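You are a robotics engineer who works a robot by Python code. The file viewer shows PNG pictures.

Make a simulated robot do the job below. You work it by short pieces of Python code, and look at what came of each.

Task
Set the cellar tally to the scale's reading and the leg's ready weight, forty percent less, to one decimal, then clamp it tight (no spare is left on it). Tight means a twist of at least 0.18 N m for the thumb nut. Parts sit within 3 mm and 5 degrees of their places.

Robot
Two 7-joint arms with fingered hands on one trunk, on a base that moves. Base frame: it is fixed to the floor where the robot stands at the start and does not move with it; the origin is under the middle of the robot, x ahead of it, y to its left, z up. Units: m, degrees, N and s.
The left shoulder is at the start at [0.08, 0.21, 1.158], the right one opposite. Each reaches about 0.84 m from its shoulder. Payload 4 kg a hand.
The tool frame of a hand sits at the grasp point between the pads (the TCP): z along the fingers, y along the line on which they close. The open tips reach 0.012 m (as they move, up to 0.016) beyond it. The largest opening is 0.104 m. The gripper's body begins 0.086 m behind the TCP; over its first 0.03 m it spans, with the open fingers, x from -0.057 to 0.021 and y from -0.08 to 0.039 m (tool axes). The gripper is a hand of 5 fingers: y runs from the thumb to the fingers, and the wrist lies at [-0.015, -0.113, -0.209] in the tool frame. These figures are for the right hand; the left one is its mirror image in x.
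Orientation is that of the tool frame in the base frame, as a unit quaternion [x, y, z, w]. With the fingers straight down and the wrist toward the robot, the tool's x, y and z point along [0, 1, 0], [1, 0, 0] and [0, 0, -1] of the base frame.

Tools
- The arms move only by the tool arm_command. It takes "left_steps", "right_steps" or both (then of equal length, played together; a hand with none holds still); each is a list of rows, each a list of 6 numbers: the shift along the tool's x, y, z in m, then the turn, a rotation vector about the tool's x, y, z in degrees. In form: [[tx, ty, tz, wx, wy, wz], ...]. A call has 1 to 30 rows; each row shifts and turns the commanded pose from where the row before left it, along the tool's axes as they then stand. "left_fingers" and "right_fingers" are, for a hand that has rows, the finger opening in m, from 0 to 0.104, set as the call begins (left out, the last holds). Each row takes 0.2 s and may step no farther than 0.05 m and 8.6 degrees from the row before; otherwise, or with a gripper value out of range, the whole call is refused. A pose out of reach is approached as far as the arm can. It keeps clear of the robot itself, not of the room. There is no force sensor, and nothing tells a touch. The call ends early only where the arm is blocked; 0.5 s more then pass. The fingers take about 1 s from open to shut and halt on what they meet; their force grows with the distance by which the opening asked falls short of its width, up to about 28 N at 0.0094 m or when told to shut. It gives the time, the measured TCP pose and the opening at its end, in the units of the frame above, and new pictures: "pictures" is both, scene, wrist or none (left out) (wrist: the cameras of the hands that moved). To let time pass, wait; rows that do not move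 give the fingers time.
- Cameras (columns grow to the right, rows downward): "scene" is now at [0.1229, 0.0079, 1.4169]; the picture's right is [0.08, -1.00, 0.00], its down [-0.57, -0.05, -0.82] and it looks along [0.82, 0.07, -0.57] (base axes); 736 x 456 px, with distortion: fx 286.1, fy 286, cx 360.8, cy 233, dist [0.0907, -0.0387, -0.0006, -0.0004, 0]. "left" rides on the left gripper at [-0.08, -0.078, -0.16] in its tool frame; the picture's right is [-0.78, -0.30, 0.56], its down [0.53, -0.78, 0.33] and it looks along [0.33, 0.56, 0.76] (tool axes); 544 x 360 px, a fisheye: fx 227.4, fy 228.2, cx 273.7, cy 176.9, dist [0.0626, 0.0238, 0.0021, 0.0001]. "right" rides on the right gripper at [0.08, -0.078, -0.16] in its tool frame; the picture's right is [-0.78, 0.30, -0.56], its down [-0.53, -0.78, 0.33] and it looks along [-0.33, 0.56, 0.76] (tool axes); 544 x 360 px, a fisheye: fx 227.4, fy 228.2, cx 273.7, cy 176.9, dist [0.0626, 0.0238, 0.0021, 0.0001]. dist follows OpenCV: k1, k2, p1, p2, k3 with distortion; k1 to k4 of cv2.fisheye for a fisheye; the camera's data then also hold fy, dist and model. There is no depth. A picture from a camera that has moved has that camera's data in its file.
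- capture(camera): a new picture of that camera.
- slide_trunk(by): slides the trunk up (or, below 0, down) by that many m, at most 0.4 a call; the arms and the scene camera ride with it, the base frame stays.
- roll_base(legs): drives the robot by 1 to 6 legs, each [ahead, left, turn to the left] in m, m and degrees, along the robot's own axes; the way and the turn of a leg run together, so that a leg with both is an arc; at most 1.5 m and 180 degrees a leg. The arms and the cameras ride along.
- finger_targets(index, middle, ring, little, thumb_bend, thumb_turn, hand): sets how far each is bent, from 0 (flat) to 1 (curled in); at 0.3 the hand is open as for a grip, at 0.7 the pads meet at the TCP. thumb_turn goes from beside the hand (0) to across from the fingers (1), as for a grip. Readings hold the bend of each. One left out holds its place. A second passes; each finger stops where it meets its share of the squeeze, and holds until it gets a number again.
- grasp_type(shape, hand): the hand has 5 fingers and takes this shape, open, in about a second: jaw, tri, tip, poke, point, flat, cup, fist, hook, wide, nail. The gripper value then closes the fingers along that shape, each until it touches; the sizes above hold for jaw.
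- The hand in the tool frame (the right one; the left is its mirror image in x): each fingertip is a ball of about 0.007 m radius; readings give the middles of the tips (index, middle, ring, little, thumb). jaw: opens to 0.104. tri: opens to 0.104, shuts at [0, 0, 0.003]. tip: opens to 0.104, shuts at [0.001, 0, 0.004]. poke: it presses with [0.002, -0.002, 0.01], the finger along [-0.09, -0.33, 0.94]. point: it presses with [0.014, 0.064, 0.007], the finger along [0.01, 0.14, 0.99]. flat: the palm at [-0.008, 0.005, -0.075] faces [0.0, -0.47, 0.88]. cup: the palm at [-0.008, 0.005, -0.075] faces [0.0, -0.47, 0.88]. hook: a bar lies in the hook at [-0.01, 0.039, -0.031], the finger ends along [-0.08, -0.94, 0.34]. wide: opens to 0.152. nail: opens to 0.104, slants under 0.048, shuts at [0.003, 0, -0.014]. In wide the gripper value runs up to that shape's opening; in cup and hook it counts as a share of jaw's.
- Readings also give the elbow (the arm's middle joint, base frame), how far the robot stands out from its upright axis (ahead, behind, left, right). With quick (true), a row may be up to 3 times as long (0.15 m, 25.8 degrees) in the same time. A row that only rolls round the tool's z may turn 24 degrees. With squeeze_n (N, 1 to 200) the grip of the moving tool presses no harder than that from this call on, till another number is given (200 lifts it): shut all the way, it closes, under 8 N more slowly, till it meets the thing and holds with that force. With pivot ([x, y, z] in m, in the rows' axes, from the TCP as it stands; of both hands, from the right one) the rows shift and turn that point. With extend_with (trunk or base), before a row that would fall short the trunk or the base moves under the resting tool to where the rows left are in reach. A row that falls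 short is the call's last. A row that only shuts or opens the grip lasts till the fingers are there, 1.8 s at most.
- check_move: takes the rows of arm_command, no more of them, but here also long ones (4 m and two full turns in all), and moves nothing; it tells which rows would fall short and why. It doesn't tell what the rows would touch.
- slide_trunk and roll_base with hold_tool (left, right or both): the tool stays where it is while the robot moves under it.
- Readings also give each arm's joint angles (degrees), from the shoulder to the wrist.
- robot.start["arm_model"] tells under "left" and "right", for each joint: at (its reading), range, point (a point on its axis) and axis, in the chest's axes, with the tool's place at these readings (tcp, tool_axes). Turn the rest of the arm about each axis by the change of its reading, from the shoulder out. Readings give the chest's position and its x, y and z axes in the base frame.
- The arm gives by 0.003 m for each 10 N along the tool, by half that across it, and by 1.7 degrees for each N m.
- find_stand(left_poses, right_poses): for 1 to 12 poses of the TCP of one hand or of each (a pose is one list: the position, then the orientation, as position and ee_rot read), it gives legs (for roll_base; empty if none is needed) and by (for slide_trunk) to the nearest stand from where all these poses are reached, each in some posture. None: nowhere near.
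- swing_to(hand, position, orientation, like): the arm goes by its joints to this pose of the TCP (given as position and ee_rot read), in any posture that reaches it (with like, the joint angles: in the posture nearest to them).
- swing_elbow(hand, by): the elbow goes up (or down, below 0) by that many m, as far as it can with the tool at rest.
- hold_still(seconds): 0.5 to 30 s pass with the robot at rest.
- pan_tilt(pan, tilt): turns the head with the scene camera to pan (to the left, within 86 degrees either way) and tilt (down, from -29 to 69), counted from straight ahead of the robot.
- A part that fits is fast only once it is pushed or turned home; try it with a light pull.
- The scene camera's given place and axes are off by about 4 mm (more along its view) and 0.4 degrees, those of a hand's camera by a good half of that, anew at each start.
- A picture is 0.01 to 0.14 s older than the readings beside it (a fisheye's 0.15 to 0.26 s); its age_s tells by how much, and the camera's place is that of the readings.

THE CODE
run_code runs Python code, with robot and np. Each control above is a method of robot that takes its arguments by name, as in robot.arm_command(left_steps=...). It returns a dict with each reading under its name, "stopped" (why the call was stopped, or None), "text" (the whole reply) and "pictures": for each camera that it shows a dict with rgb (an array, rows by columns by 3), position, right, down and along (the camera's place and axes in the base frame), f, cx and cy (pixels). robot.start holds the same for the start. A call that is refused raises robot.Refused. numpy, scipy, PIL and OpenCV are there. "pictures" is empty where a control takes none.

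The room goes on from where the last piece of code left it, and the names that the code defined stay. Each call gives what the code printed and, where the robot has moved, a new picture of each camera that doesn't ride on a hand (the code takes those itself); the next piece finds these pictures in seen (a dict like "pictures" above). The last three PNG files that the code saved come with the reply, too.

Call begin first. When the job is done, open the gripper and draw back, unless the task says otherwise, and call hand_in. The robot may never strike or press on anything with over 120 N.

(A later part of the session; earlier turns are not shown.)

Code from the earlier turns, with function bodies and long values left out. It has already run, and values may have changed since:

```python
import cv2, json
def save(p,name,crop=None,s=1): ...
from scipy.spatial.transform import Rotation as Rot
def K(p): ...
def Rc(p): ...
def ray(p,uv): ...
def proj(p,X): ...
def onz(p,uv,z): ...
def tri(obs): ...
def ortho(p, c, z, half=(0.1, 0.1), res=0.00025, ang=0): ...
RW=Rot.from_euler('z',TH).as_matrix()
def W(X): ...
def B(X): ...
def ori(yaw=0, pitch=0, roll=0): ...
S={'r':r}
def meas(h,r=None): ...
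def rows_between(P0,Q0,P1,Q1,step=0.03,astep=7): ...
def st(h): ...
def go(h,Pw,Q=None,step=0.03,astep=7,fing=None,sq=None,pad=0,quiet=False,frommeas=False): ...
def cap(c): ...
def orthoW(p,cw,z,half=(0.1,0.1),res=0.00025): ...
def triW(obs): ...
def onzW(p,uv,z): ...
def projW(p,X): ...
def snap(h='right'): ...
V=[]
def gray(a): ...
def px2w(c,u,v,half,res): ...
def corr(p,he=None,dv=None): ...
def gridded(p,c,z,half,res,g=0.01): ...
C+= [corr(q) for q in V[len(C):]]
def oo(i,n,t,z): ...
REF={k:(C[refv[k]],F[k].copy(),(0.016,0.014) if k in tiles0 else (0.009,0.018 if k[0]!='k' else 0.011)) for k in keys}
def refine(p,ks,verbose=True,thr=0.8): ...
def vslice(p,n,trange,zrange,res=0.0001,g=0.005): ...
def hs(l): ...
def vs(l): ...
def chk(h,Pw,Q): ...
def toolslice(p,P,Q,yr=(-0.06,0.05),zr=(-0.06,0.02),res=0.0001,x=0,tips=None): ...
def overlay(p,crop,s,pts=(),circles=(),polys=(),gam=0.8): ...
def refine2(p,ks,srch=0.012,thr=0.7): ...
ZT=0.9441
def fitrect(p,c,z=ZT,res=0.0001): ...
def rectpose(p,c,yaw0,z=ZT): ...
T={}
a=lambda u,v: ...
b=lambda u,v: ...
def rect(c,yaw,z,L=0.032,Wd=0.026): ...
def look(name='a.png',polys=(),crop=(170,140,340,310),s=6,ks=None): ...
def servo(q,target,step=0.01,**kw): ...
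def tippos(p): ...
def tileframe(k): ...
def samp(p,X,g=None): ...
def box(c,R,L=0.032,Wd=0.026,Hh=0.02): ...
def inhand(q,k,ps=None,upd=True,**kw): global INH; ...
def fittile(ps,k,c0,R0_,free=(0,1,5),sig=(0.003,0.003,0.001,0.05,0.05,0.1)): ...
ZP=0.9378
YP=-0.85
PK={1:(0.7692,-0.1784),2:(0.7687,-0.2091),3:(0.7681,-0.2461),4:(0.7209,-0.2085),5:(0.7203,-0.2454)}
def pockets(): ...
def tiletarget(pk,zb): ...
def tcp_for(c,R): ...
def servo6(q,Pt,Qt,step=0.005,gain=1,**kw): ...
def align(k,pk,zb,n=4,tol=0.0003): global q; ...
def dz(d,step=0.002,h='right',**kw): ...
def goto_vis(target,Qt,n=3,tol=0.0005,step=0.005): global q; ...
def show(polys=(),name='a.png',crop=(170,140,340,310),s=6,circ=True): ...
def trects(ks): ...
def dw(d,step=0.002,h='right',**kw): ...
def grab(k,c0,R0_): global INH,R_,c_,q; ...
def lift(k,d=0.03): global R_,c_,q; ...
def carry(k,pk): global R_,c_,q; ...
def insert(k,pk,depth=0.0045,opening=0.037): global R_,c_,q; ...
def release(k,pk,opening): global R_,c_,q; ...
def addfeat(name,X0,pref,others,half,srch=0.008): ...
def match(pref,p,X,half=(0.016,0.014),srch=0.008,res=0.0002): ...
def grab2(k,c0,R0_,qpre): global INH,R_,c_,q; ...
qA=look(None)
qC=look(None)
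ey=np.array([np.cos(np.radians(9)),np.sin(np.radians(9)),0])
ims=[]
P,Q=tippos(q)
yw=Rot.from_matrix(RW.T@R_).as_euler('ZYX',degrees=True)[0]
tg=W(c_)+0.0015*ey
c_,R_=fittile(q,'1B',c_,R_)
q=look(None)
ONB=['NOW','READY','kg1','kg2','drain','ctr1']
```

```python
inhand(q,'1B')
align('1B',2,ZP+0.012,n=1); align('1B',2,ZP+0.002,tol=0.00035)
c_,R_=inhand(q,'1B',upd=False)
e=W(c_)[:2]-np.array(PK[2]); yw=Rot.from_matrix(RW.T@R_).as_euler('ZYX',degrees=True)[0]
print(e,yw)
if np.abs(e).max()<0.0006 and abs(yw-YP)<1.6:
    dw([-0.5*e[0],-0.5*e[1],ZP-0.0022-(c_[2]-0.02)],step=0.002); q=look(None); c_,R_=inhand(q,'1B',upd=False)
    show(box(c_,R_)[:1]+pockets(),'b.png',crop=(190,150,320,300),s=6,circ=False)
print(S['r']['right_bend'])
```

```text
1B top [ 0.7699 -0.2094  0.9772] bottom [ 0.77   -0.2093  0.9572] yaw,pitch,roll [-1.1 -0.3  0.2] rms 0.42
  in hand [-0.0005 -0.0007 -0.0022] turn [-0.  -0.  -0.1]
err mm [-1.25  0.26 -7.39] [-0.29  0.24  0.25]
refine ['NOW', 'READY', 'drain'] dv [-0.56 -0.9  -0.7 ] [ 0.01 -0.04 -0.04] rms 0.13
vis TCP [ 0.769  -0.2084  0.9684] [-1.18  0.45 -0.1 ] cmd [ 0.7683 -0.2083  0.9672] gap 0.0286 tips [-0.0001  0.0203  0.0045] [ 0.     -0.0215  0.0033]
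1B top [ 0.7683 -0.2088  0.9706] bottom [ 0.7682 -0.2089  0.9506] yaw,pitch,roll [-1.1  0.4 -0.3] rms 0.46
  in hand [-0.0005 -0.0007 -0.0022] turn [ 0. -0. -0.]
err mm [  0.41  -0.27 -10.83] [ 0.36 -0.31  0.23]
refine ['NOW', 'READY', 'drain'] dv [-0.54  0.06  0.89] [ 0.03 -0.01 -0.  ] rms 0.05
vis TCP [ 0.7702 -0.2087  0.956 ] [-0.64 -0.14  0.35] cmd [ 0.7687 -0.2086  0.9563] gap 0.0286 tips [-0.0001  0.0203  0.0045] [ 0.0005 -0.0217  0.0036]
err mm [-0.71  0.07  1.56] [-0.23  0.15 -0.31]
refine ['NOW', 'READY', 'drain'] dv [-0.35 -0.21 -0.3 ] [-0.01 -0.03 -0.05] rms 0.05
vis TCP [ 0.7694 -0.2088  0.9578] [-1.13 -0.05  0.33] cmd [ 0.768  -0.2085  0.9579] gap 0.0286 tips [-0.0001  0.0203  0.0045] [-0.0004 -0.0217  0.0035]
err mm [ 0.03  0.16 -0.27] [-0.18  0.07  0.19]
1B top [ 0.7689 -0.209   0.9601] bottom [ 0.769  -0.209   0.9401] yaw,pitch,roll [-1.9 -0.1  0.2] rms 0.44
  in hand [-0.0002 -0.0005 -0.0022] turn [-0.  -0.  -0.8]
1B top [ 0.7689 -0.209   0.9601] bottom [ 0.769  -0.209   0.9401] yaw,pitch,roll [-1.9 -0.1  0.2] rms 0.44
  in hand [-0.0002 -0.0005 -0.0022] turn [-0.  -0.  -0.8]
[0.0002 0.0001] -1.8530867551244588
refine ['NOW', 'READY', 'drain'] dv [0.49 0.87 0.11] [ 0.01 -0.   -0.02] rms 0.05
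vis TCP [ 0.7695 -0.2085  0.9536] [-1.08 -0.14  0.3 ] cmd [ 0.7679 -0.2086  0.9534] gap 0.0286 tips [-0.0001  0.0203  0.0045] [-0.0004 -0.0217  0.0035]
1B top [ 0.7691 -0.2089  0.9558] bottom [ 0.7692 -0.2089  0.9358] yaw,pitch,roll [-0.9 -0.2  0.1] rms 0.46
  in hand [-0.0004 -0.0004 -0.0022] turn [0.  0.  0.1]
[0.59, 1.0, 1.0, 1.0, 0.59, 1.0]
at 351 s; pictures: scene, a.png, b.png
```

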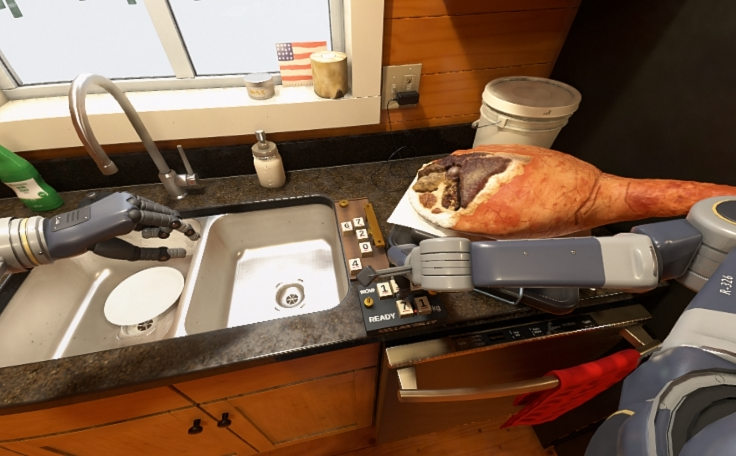

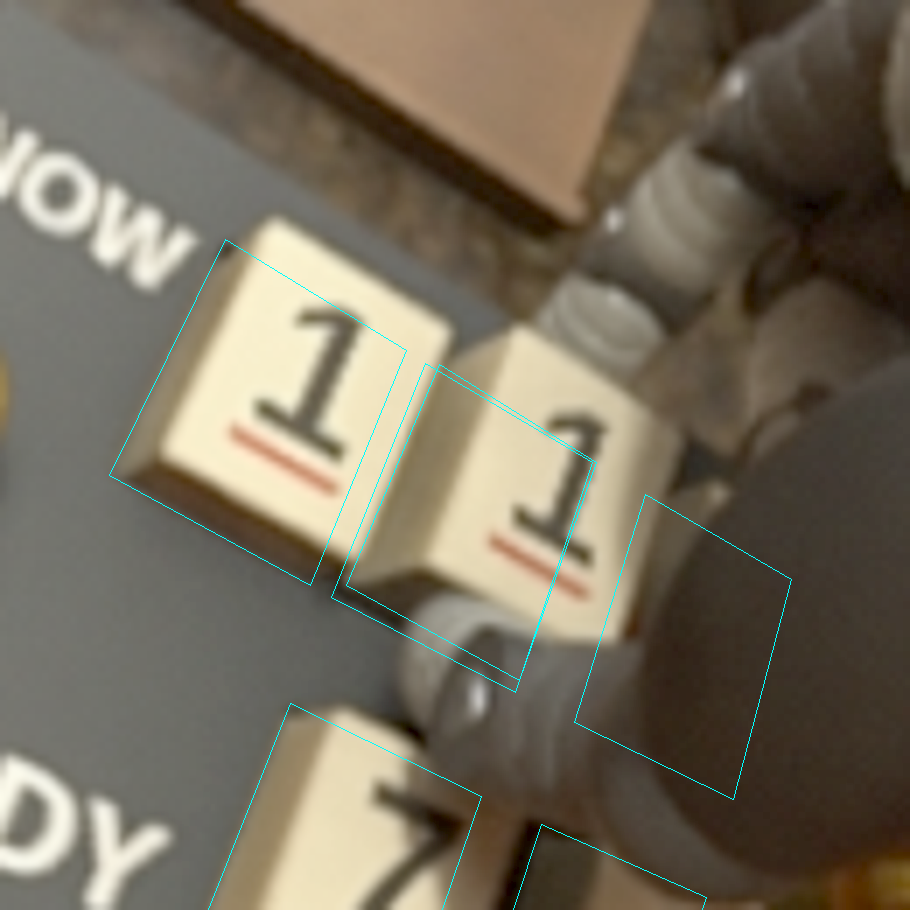

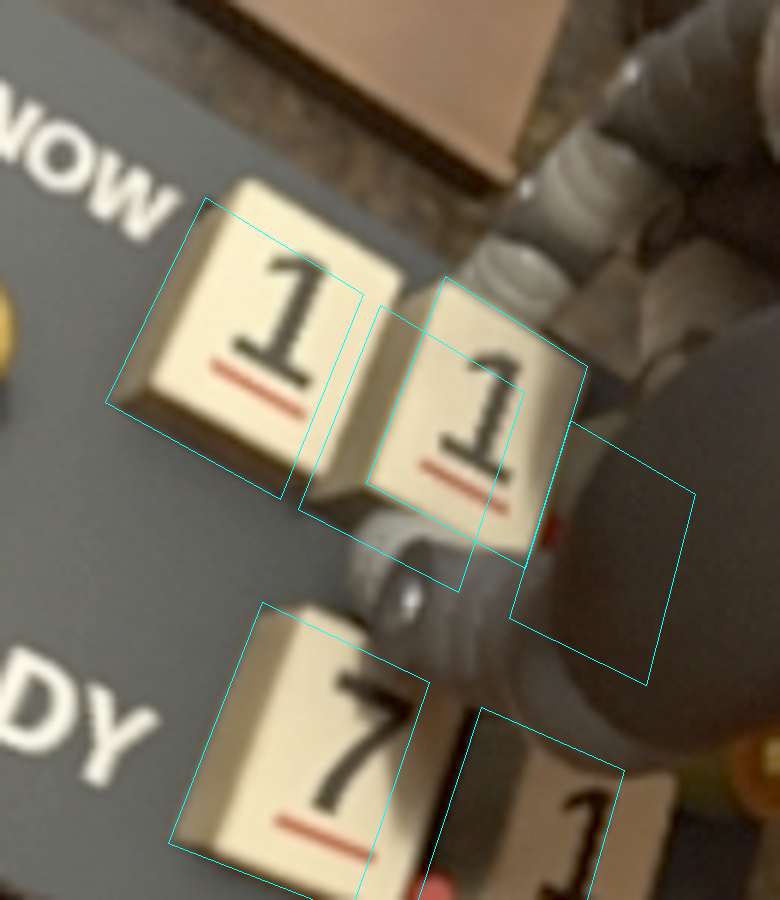

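```python
go('right',None,fing=0.0345,pad=3)
q=look(None); c_,R_=fittile(q,'1B',*tiletarget(2,0.9321))
show(box(c_,R_)[:1]+pockets(),'b.png',crop=(190,150,320,300),s=6,circ=True)
dw([0.001,0,0.006],step=0.0015); dz(0.006); dz(0.04,step=0.01)
TK=(('1C',1),('1B',2),('8',3),('7R',4),('1A',5))
def checktiles():
    global qA,qC,q
    go('right',[0.80,-0.26,1.02],ori(0),pad=1,quiet=True); qA=look(None)
    go('right',[0.79,-0.25,1.02],ori(0,-25),pad=1,quiet=True); qC=look(None)
    return [fittile([qA,qC],k,*tiletarget(pk,0.9321),free=range(6),sig=(.01,.01,.01,.3,.3,.3)) for k,pk in TK]
TP=checktiles()
save(gridded(qA,(0.745,-0.21),0.9521,(0.06,0.1),0.00014),'a.png')
```

```text
right t 352.4 W [ 0.7701 -0.2081  0.9538] yaw/.. [-1.2 -0.   0.3] gap 0.0322 J [51.6, 87.8, -104.6, 120.5, 42.9, -69.4, 82.3] stopped None
refine ['NOW', 'READY', 'drain'] dv [0.6  0.85 0.1 ] [ 0.   -0.   -0.02] rms 0.05
vis TCP [ 0.7699 -0.2085  0.9538] [-1.09 -0.13  0.28] cmd [ 0.7679 -0.2086  0.9534] gap 0.033 tips [-0.0003  0.0229  0.0037] [ 0.0004 -0.0237  0.0037]
1B top [ 0.7693 -0.2089  0.9521] bottom [ 0.7693 -0.2089  0.9321] yaw,pitch,roll [-0.6  0.   0. ] rms 0.39
refine ['NOW', 'READY', 'kg1', 'kg2', 'drain'] dv [-1.37 -0.14  0.27] [ 0.09 -0.01 -0.01] rms 0.09
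vis TCP [ 0.8017 -0.261   1.0187] [-0.13 -0.26  0.22] cmd [ 0.8  -0.26  1.02] gap 0.0344 tips [0.0002 0.0232 0.0038] [ 0.0004 -0.0253  0.0021]
refine ['NOW', 'READY', 'kg1', 'drain'] dv [-0.42 -1.16  0.51] [-0.07  0.03 -0.01] rms 0.07
vis TCP [ 0.7909 -0.2512  1.0199] [ -0.1  -25.28   0.1 ] cmd [ 0.79 -0.25  1.02] gap 0.0348 tips [0.0002 0.0232 0.0038] [ 0.0004 -0.0253  0.0021]
1C top [ 0.7683 -0.1788  0.9523] bottom [ 0.7684 -0.1786  0.9323] yaw,pitch,roll [-1.2 -0.4  0.5] rms 0.31
1B top [ 0.7692 -0.2088  0.9522] bottom [ 0.7691 -0.2088  0.9322] yaw,pitch,roll [-0.5  0.1  0.1] rms 0.2
8 top [ 0.7685 -0.2456  0.9522] bottom [ 0.7685 -0.2456  0.9322] yaw,pitch,roll [-0.7  0.1  0.1] rms 0.15
7R top [ 0.72   -0.2081  0.9521] bottom [ 0.7199 -0.2079  0.9321] yaw,pitch,roll [-0.6  0.1  0.6] rms 0.23
1A top [ 0.7195 -0.245   0.9522] bottom [ 0.7197 -0.2448  0.9322] yaw,pitch,roll [-0.6 -0.6  0.5] rms 0.17
at 361 s; pictures: scene, b.png, a.png
```

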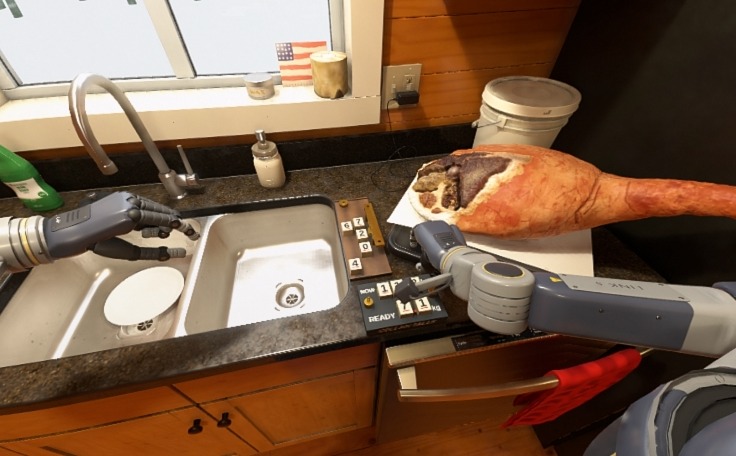

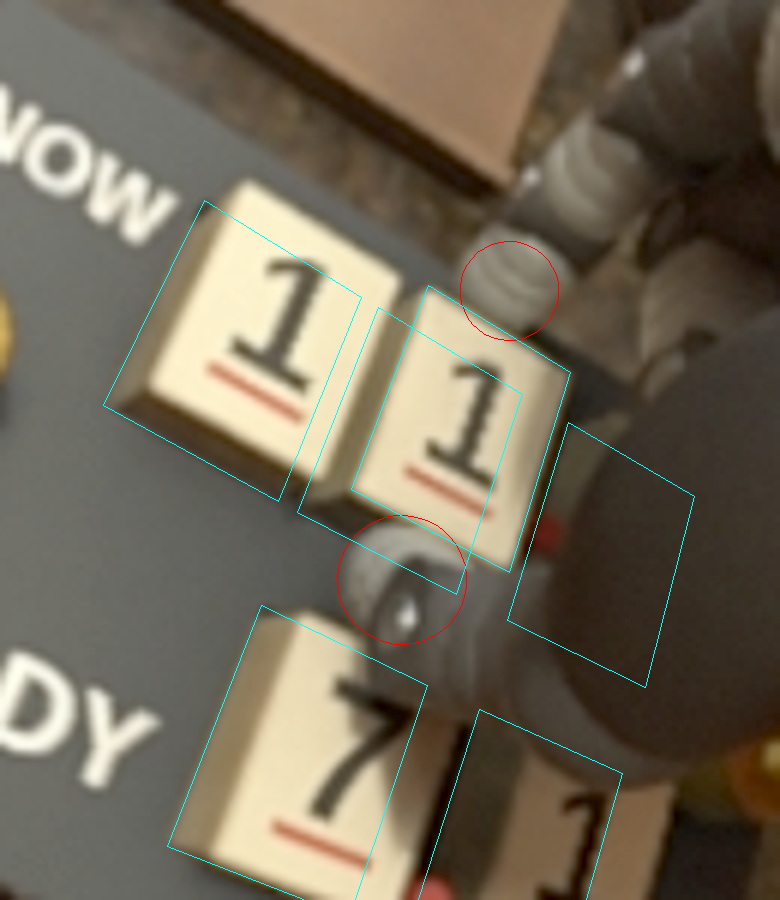

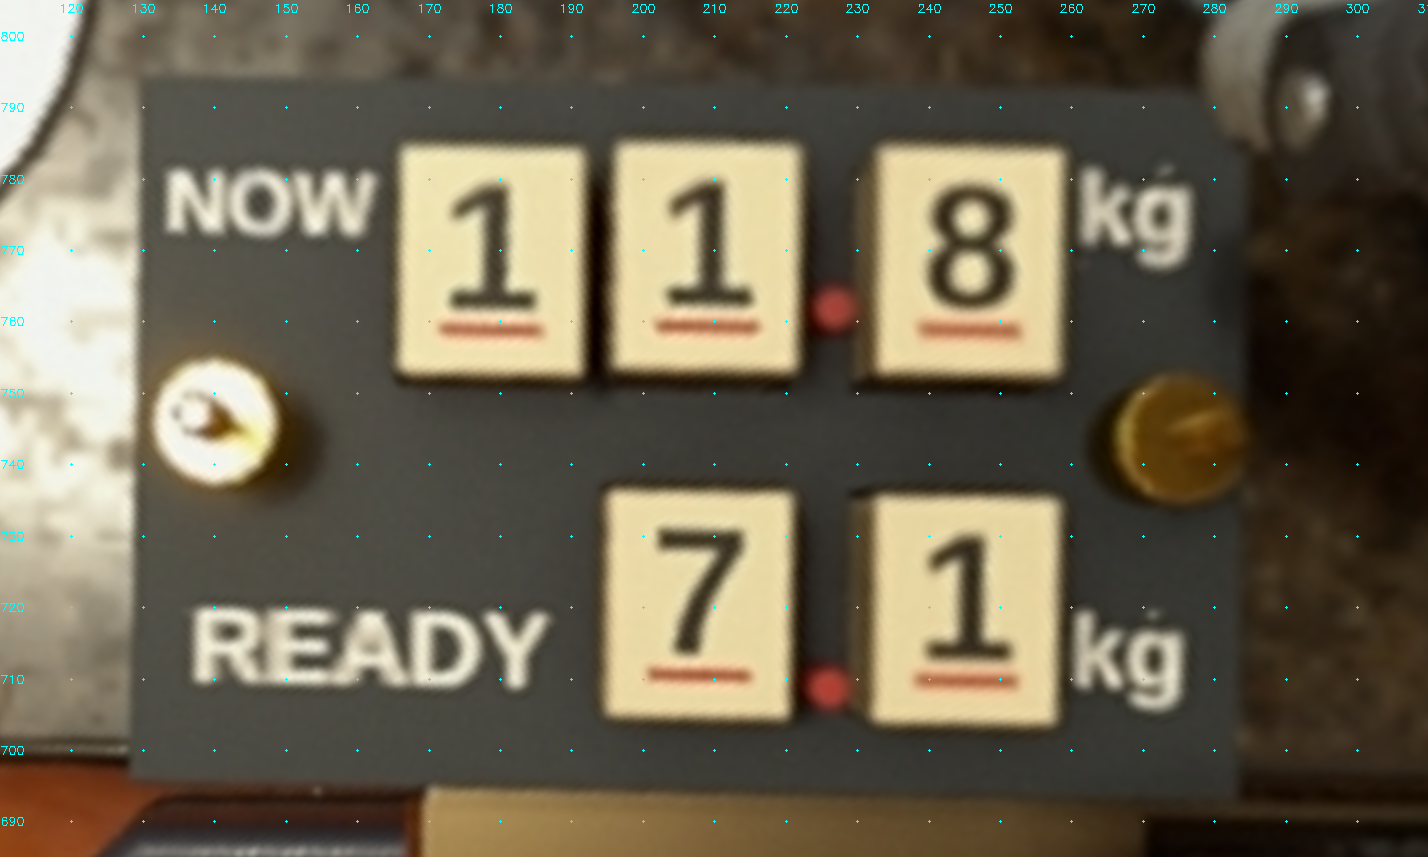

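```python
for (k,pk),(c,R) in zip(TK,TP):
    REF['P%d'%pk]=(qA,W(c),(0.016,0.013))
ONB=['NOW','READY','kg1','kg2','drain','ctr1']+['P%d'%i for i in range(1,6)]
go('right',[0.93,-0.21,1.04],ori(0),pad=1,quiet=True); qD=look(None)
go('right',[0.93,-0.25,1.05],ori(-35),pad=1,quiet=True); qE=look(None)
save(hs([gridded(x,(0.97,-0.19),0.9543,(0.135,0.075),0.00022) for x in (qD,qE)]),'a.png')
chk('right',[0.9705,-0.202,0.9525],ori(-90.8))
```

```text
refine ['NOW', 'drain'] dv [ 0.14 -0.7   0.17] [-0.   -0.02 -0.01] rms 0.04
vis TCP [ 0.9319 -0.2114  1.04  ] [-0.16 -0.03  0.3 ] cmd [ 0.93 -0.21  1.04] gap 0.0348 tips [0.0002 0.0232 0.0038] [ 0.0004 -0.0253  0.0021]
refine ['kg1', 'drain', 'ctr1'] dv [-0.96 -1.26 -0.05] [0.02 0.08 0.01] rms 0.25
vis TCP [ 0.9314 -0.2506  1.051 ] [-35.19  -0.09   0.09] cmd [ 0.93 -0.25  1.05] gap 0.0348 tips [0.0002 0.0232 0.0038] [ 0.0004 -0.0253  0.0021]
every row is in reach
right fingertips at the last pose, as now bent (base frame): [[0.998, 0.025, 0.949], [0.982, 0.05, 1.0], [0.966, 0.049, 1.009], [0.954, 0.047, 1.015], [0.986, 0.073, 0.95]]
at 365 s; pictures: scene, a.png
```

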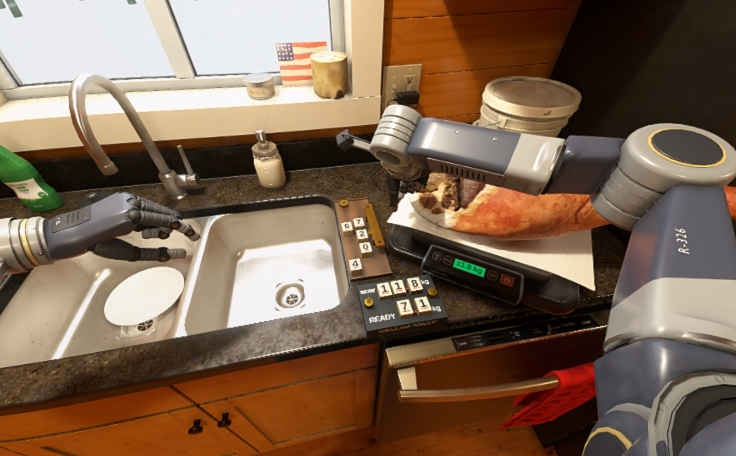

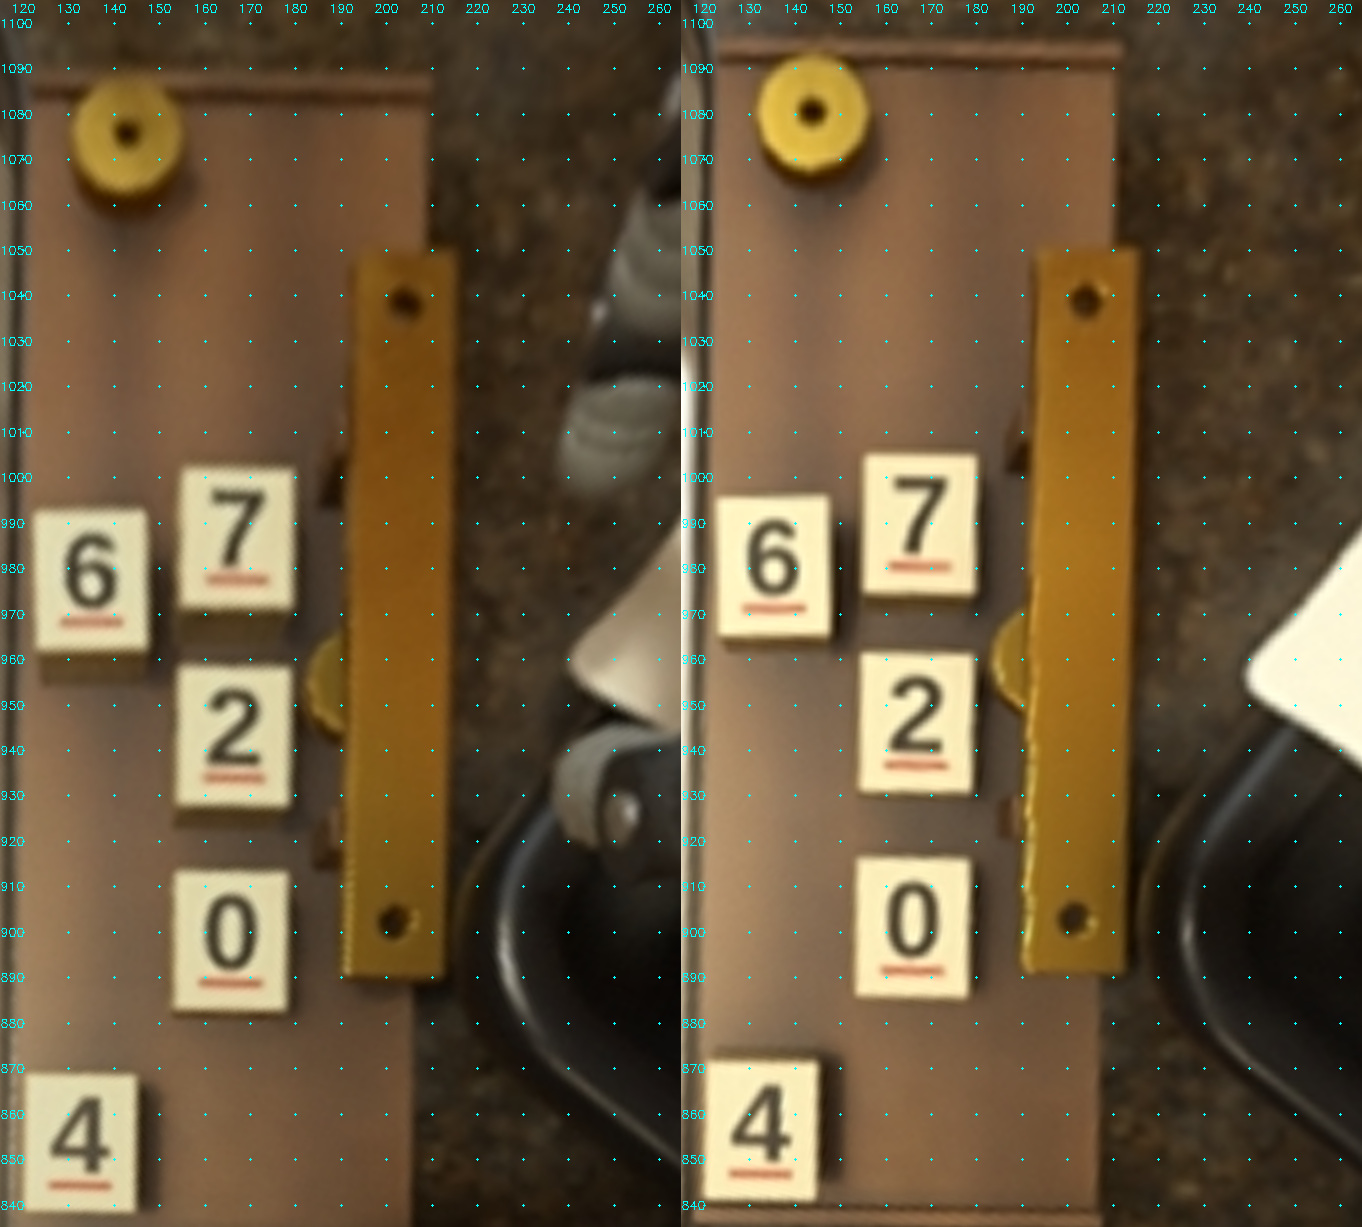

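```python
ONB+=['2','0','4']
go('right',[0.93,-0.20,1.04],ori(-50),quiet=True)
r=robot.grasp_type(shape='tri',hand='right'); S['r']=r
go('right',[0.9698,-0.2015,1.02],ori(-91),fing=0.029,astep=6,pad=2)
go('right',[0.9698,-0.2015,0.99],step=0.01,pad=1)
def show3(polys=(),name='a.png',crop=(150,120,360,330),s=5,gam=0.65):
    P,Q=tippos(q)
    save(overlay(q,crop,s,circles=[(P+Q@q['tips'][0],0.0073),(P+Q@q['tips'][1],0.0073),(P+Q@q['tips'][4],0.0085)],polys=polys,gam=gam),name)
q=look(None); print(q['tips'])
barW=lambda c,yaw,z:rect(c,yaw,z,0.16,0.022)
def dense(Xs,n=12):
    Xs=np.array(Xs); return np.vstack([np.linspace(Xs[i],Xs[(i+1)%len(Xs)],n,endpoint=False) for i in range(len(Xs))])
show3([dense(barW((0.9703,-0.2026),-1.05,0.9543))]); save(q,'b.png',s=2)
```

```text
right t 370.2 W [ 0.9702 -0.2021  1.0207] yaw/.. [-91.2  -0.2   0.1] gap 0.0303 J [-5.4, 91.4, -95.1, 23.2, 62.2, -106.4, 115.2] stopped None
right t 371.5 W [ 0.9714 -0.2016  0.9907] yaw/.. [-91.2  -0.2   0.1] gap 0.0303 J [-5.6, 88.3, -94.8, 22.9, 61.1, -104.1, 116.6] stopped None
refine ['4'] dv [-1.53  0.24  1.66] [0.   0.02 0.01] rms 0.04
vis TCP [ 0.971  -0.2018  0.9912] [-91.13  -0.15   0.2 ] cmd [ 0.9698 -0.2015  0.99  ] gap 0.0303 tips [0.0079 0.0206 0.0045] [ 0.0007 -0.0227  0.0031]
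[[ 0.0079  0.0206  0.0045]
 [-0.0097  0.0209  0.0034]
 [-0.0246 -0.0065 -0.054 ]
 [-0.0367 -0.0082 -0.0613]
 [ 0.0007 -0.0227  0.0031]]
at 372 s; pictures: scene, a.png, b.png
```

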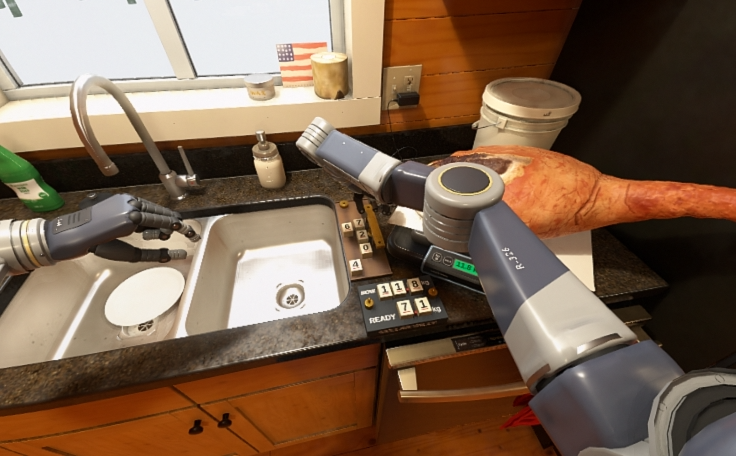

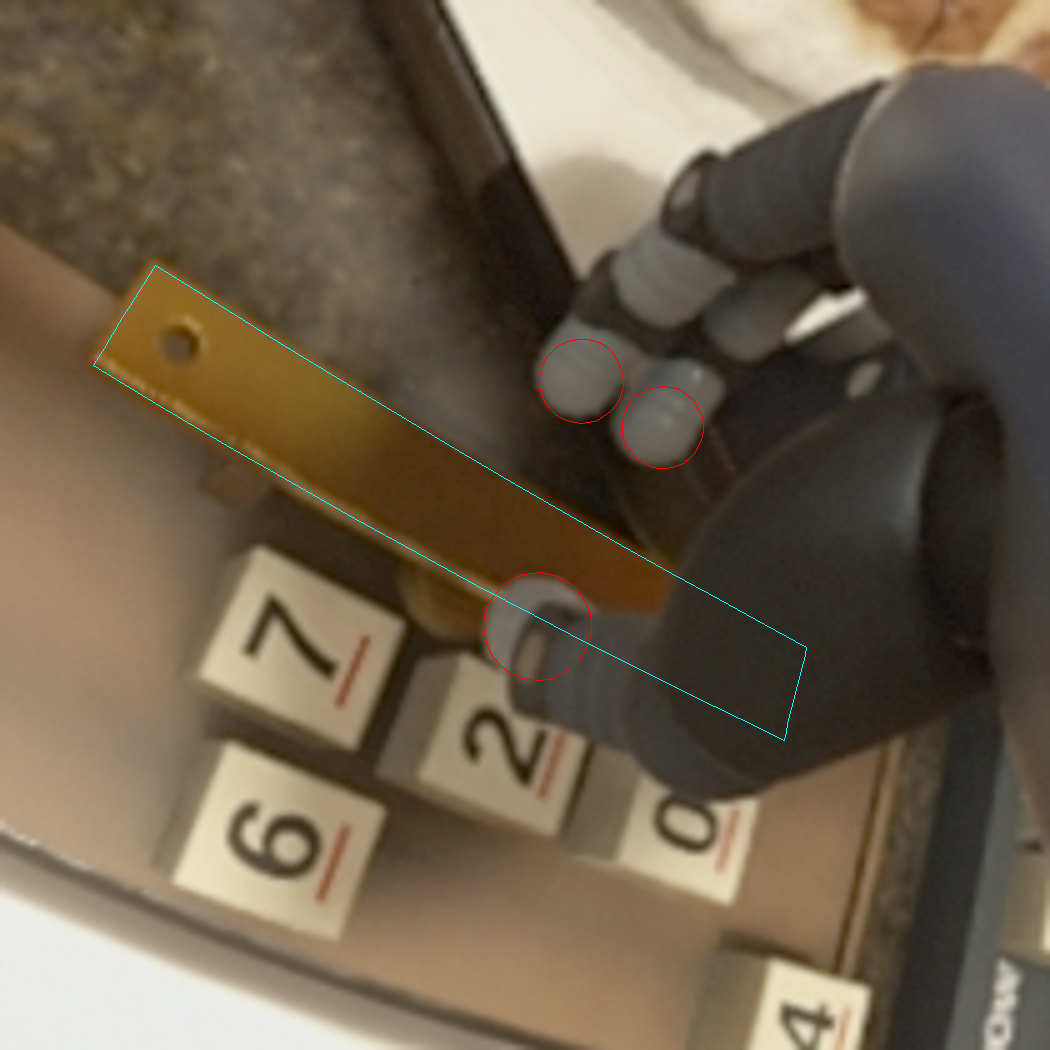

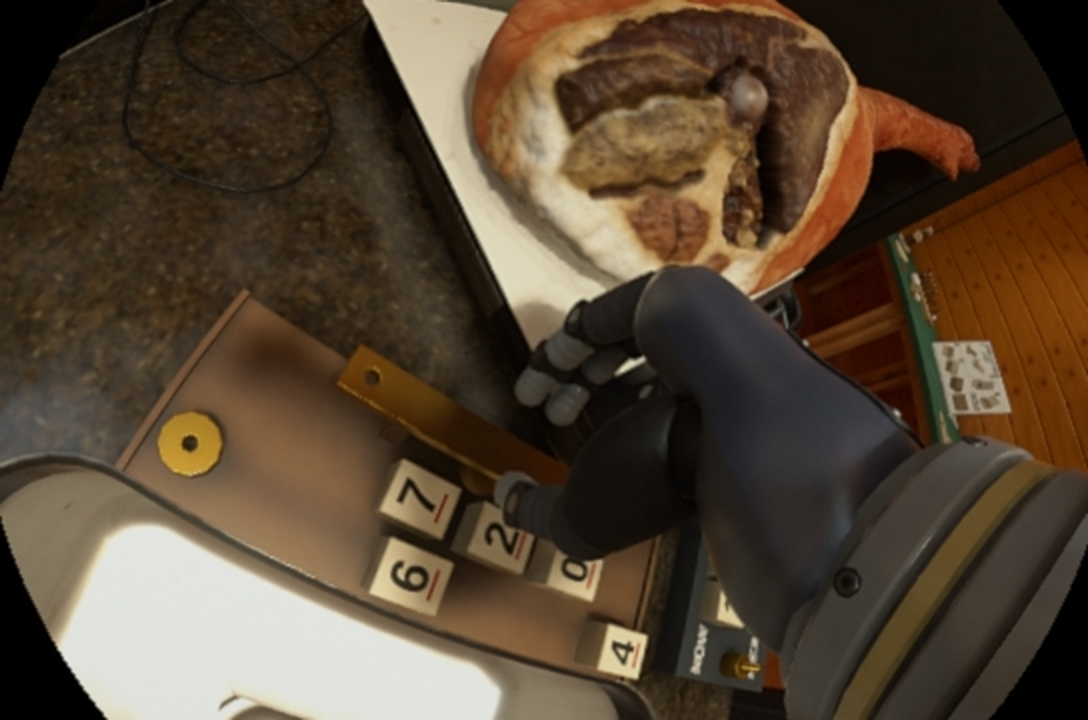

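```python
def rerefine(x,ks):
    i=[j for j,v in enumerate(V) if v['rgb'] is x['rgb']][0]; return refine(V[i],ks)
qD=rerefine(qD,['2','0','4','drain','NOW']); qE=rerefine(qE,['2','0','4','drain','ctr1'])
for k,g in (('6',(0.983,-0.135)),('7',(0.992,-0.168))):
    x=rectpose(qE,g,0); x2=rectpose(qD,g,0); print(k,x,x2); T[k]=x; REF[k]=(qE,np.array([x[0],x[1],ZT]),(0.015,0.013))
XN=addfeat('nutF',[1.091,-0.1445,0.935],qE,[qD,q],(0.009,0.009))
ONB+=['6','7','nutF']
def hole(p,X,rad=0.0035,res=0.0001):
    im=gray(orthoW(p,X,X[2],(0.008,0.008),res)); im=cv2.GaussianBlur(im,(0,0),3)
    v,u=np.mgrid[0:im.shape[0],0:im.shape[1]]; c=np.array([80.,80.])
    for it in range(5):
        r_=np.hypot(u-c[0],v-c[1])*res; bg=np.median(im[(r_>rad+0.0015)&(r_<rad+0.003)])
        w=np.clip(bg-im,0,None)*(r_<rad+0.0015); w=np.minimum(w,0.6*w.max()); c=np.array([(w*u).sum(),(w*v).sum()])/w.sum()
    return np.array([X[0]+0.008-c[1]*res,X[1]+0.008-c[0]*res,X[2]])
for X in ([0.9025,-0.2015,0.9543],[1.0385,-0.204,0.9543]): print([hole(p,np.array(X)) for p in (qD,qE,C[4])])
q=look(None)
goto_vis([0.9695,-0.2010,0.975],ori(-91),tol=0.0007)
show3([dense(barW((0.9703,-0.2026),-1.05,0.9543))],'a.png')
goto_vis([0.9695,-0.2012,0.963],ori(-91),tol=0.0007,n=2)
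show3([dense(barW((0.9703,-0.2026),-1.05,0.9543))],'b.png')
```

```text
refine ['2', '0', '4', 'drain', 'NOW'] dv [ 0.19 -0.8   0.35] [-0.   -0.01 -0.03] rms 0.05
refine ['2', '0', '4', 'drain', 'ctr1'] dv [-1.38 -1.69 -0.22] [0.07 0.02 0.05] rms 0.21
6 [ 0.9828 -0.135   0.7037  0.0318  0.0258] [ 0.9827 -0.1349  0.562   0.0319  0.0258]
7 [ 0.9925 -0.1686 -0.5474  0.0317  0.0253] [ 0.9924 -0.1685 -0.6646  0.0317  0.0257]
nutF [ 1.0921 -0.1443  0.9343] 3 0.4
[array([ 0.9024, -0.2016,  0.9543]), array([ 0.9028, -0.2016,  0.9543]), array([ 0.9021, -0.2015,  0.9543])]
[array([ 1.0383, -0.2046,  0.9543]), array([ 1.0382, -0.2044,  0.9543]), array([ 1.0382, -0.2042,  0.9543])]
refine ['4', '6', '7', 'nutF'] dv [-2.14  0.26  1.72] [ 0.01 -0.05  0.  ] rms 0.17
vis TCP [ 0.9704 -0.2019  0.9912] [-91.14  -0.22   0.2 ] cmd [ 0.9698 -0.2015  0.99  ] gap 0.0303 tips [0.0079 0.0206 0.0045] [ 0.0007 -0.0227  0.0031]
refine ['4', '6', '7', 'nutF'] dv [-0.29  0.16  0.96] [ 0.01 -0.07  0.01] rms 0.17
vis TCP [ 0.97   -0.202   0.9749] [-91.16  -0.09   0.04] cmd [ 0.9689 -0.2006  0.9738] gap 0.0303 tips [0.0079 0.0206 0.0045] [ 0.0007 -0.0227  0.0031]
refine ['NOW', '4', '6', '7', 'nutF'] dv [-0.34 -0.45  0.15] [ 0.01 -0.06  0.11] rms 0.16
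vis TCP [ 0.9694 -0.2008  0.9748] [-91.13  -0.07   0.02] cmd [ 0.9684 -0.1997  0.9739] gap 0.0303 tips [0.0079 0.0206 0.0045] [ 0.0007 -0.0227  0.0031]
refine ['NOW', '4', '6', '7', 'nutF'] dv [-1.    1.27  1.13] [ 0.01 -0.02  0.03] rms 0.15
vis TCP [ 0.9696 -0.2004  0.9632] [-90.62  -0.08   0.04] cmd [ 0.9685 -0.2001  0.9621] gap 0.0303 tips [0.0079 0.0206 0.0045] [ 0.0007 -0.0227  0.0031]
refine ['NOW', '0', '4', '6', '7', 'nutF'] dv [-1.07 -0.16  0.89] [ 0.01 -0.03 -0.  ] rms 0.14
vis TCP [ 0.9698 -0.2019  0.9624] [-91.13  -0.01  -0.01] cmd [ 0.9684 -0.2009  0.9619] gap 0.0303 tips [0.0079 0.0206 0.0045] [ 0.0007 -0.0227  0.0031]
at 381 s; pictures: scene, a.png, b.png
```

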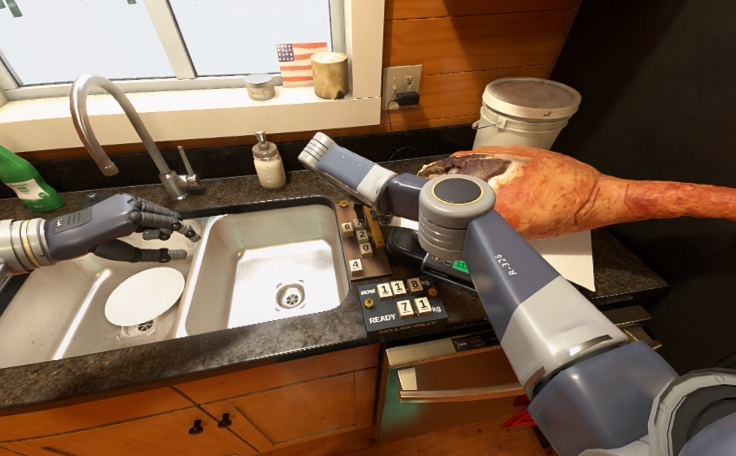

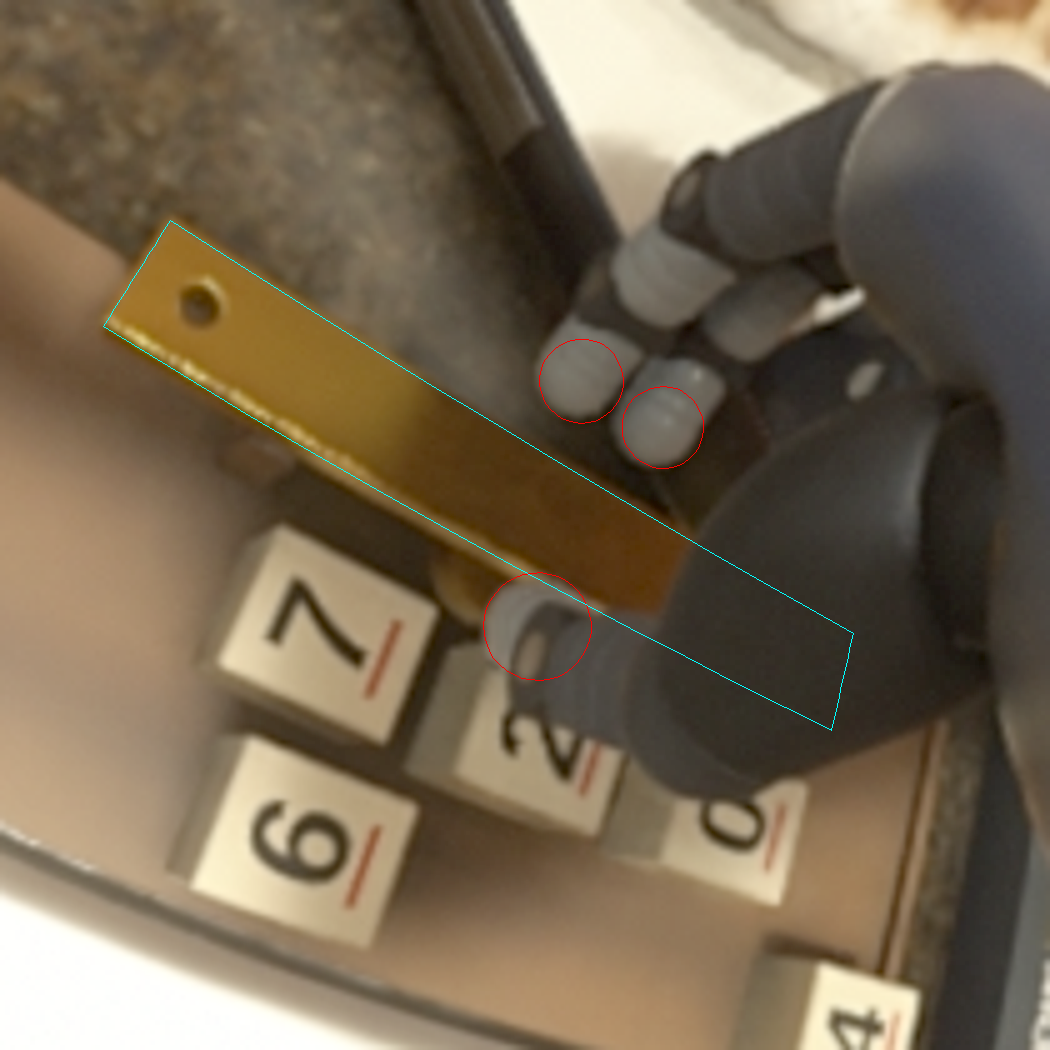

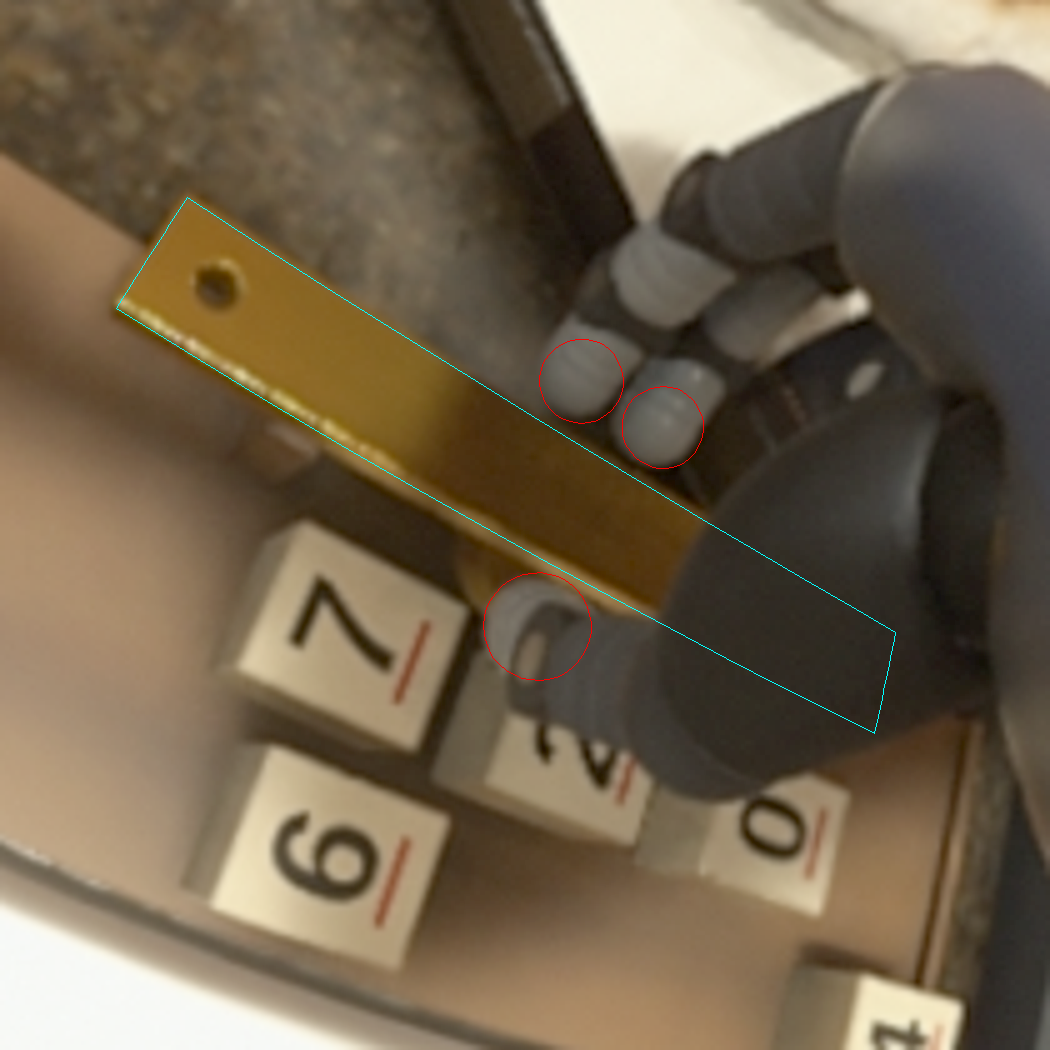

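```python
dw([0,-0.0003,-0.0098],step=0.002)
q=look(None); print(q['tips'])
show3([dense(barW((0.9703,-0.203),-1.15,0.9543))],'a.png'); print(hole(q,np.array([1.0383,-0.2044,0.9543])))
```

```text
refine ['0', '4', '6', '7', 'nutF'] dv [-0.57 -0.41  1.24] [ 0.01 -0.16 -0.06] rms 0.14
vis TCP [ 0.9697 -0.2014  0.9528] [-91.13  -0.09  -0.02] cmd [ 0.9684 -0.2012  0.9521] gap 0.0303 tips [0.0079 0.0206 0.0045] [ 0.0007 -0.0227  0.0031]
[[ 0.0079  0.0206  0.0045]
 [-0.0097  0.0209  0.0034]
 [-0.0246 -0.0065 -0.054 ]
 [-0.0367 -0.0082 -0.0613]
 [ 0.0007 -0.0227  0.0031]]
[ 1.0388 -0.2043  0.9543]
at 387 s; pictures: scene, a.png
```

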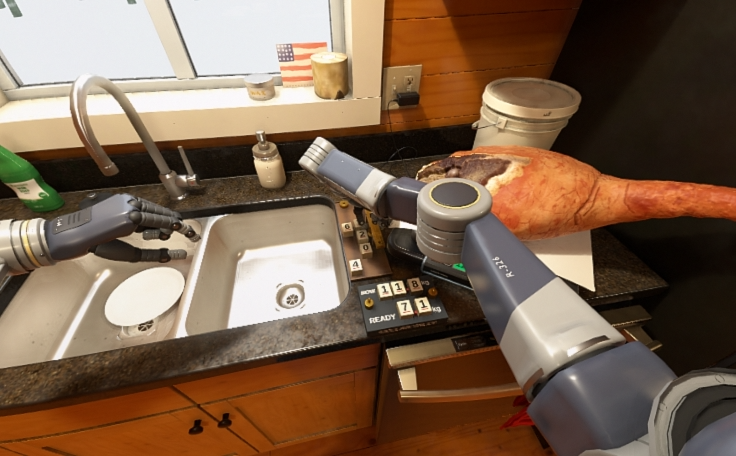

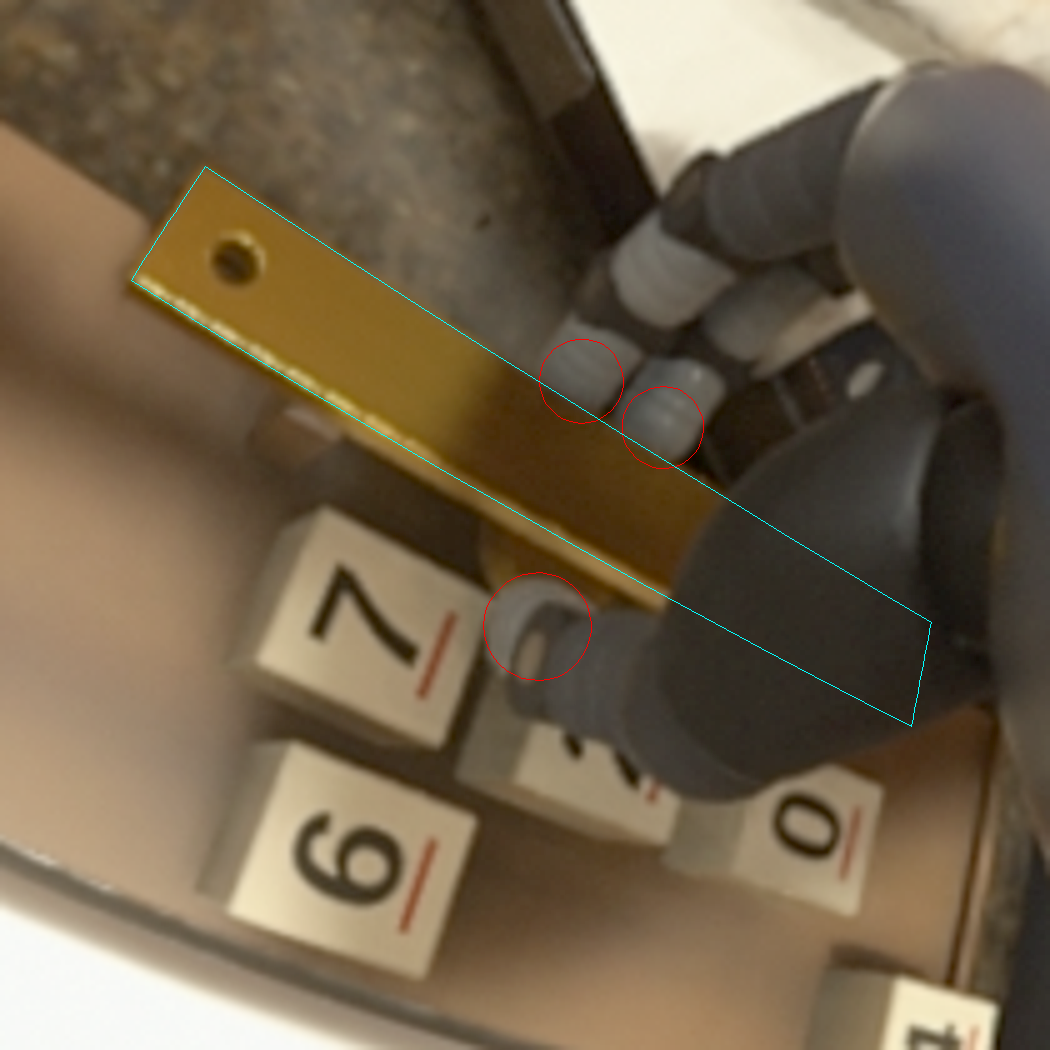

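```python
dw([0,-0.0007,-0.0005]); q=look(None)
go('right',None,fing=0.0,sq=7,pad=2); 
go('right',None,fing=0.0,sq=12,pad=2)
q=look(None); print(q['tips']); qb0=q
hF=hole(q,np.array([1.0383,-0.2034,0.9543])); print(hF)
show3([dense(barW((0.9703,-0.203),-1.15,0.9543))],'a.png')
dz(0.003,step=0.001); q=look(None); print(q['tips'])
save(hs([overlay(x,(150,120,320,290),4,gam=0.65) for x in (qb0,q)]),'b.png')
```

```text
refine ['NOW', '0', '4', '6', '7', 'nutF'] dv [-0.75 -0.73  0.9 ] [ 0.02 -0.13  0.09] rms 0.24
vis TCP [ 0.9697 -0.2022  0.9526] [-91.16   0.    -0.08] cmd [ 0.9684 -0.2019  0.9516] gap 0.0303 tips [0.0079 0.0206 0.0045] [ 0.0007 -0.0227  0.0031]
right t 392.4 W [ 0.9699 -0.2036  0.9519] yaw/.. [-91.2   0.1  -0.1] gap 0.02 J [-6.9, 84.2, -94.4, 20.3, 59.5, -100.8, 117.4] stopped None
right t 393.1 W [ 0.9698 -0.2035  0.9523] yaw/.. [-91.2   0.   -0. ] gap 0.0165 J [-6.9, 84.2, -94.4, 20.3, 59.5, -100.8, 117.4] stopped None
refine ['NOW', '0', '4', '6', '7', 'nutF'] dv [-0.76 -0.86  0.94] [ 0.02 -0.16  0.08] rms 0.22
vis TCP [ 0.9694 -0.2026  0.9528] [-91.19  -0.01  -0.11] cmd [ 0.9684 -0.2019  0.9516] gap 0.0165 tips [0.0094 0.0151 0.004 ] [ 0.0009 -0.0156  0.0028]
[[ 0.0094  0.0151  0.004 ]
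 [-0.0078  0.0159  0.0042]
 [-0.0258 -0.0047 -0.0646]
 [-0.0373 -0.006  -0.07  ]
 [ 0.0009 -0.0156  0.0028]]
[ 1.0389 -0.2027  0.9543]
refine ['NOW', '0', '4', '6', '7', 'nutF'] dv [-1.71  0.14  1.19] [ 0.02 -0.12  0.02] rms 0.2
vis TCP [ 0.9699 -0.2025  0.9546] [-91.13   0.17  -0.12] cmd [ 0.9684 -0.2019  0.9546] gap 0.0159 tips [0.0094 0.0151 0.004 ] [ 0.0009 -0.0156  0.0028]
[[ 0.0094  0.0151  0.004 ]
 [-0.0078  0.0159  0.0042]
 [-0.0258 -0.0047 -0.0646]
 [-0.0373 -0.006  -0.07  ]
 [ 0.0009 -0.0156  0.0028]]
at 396 s; pictures: scene, a.png, b.png
```

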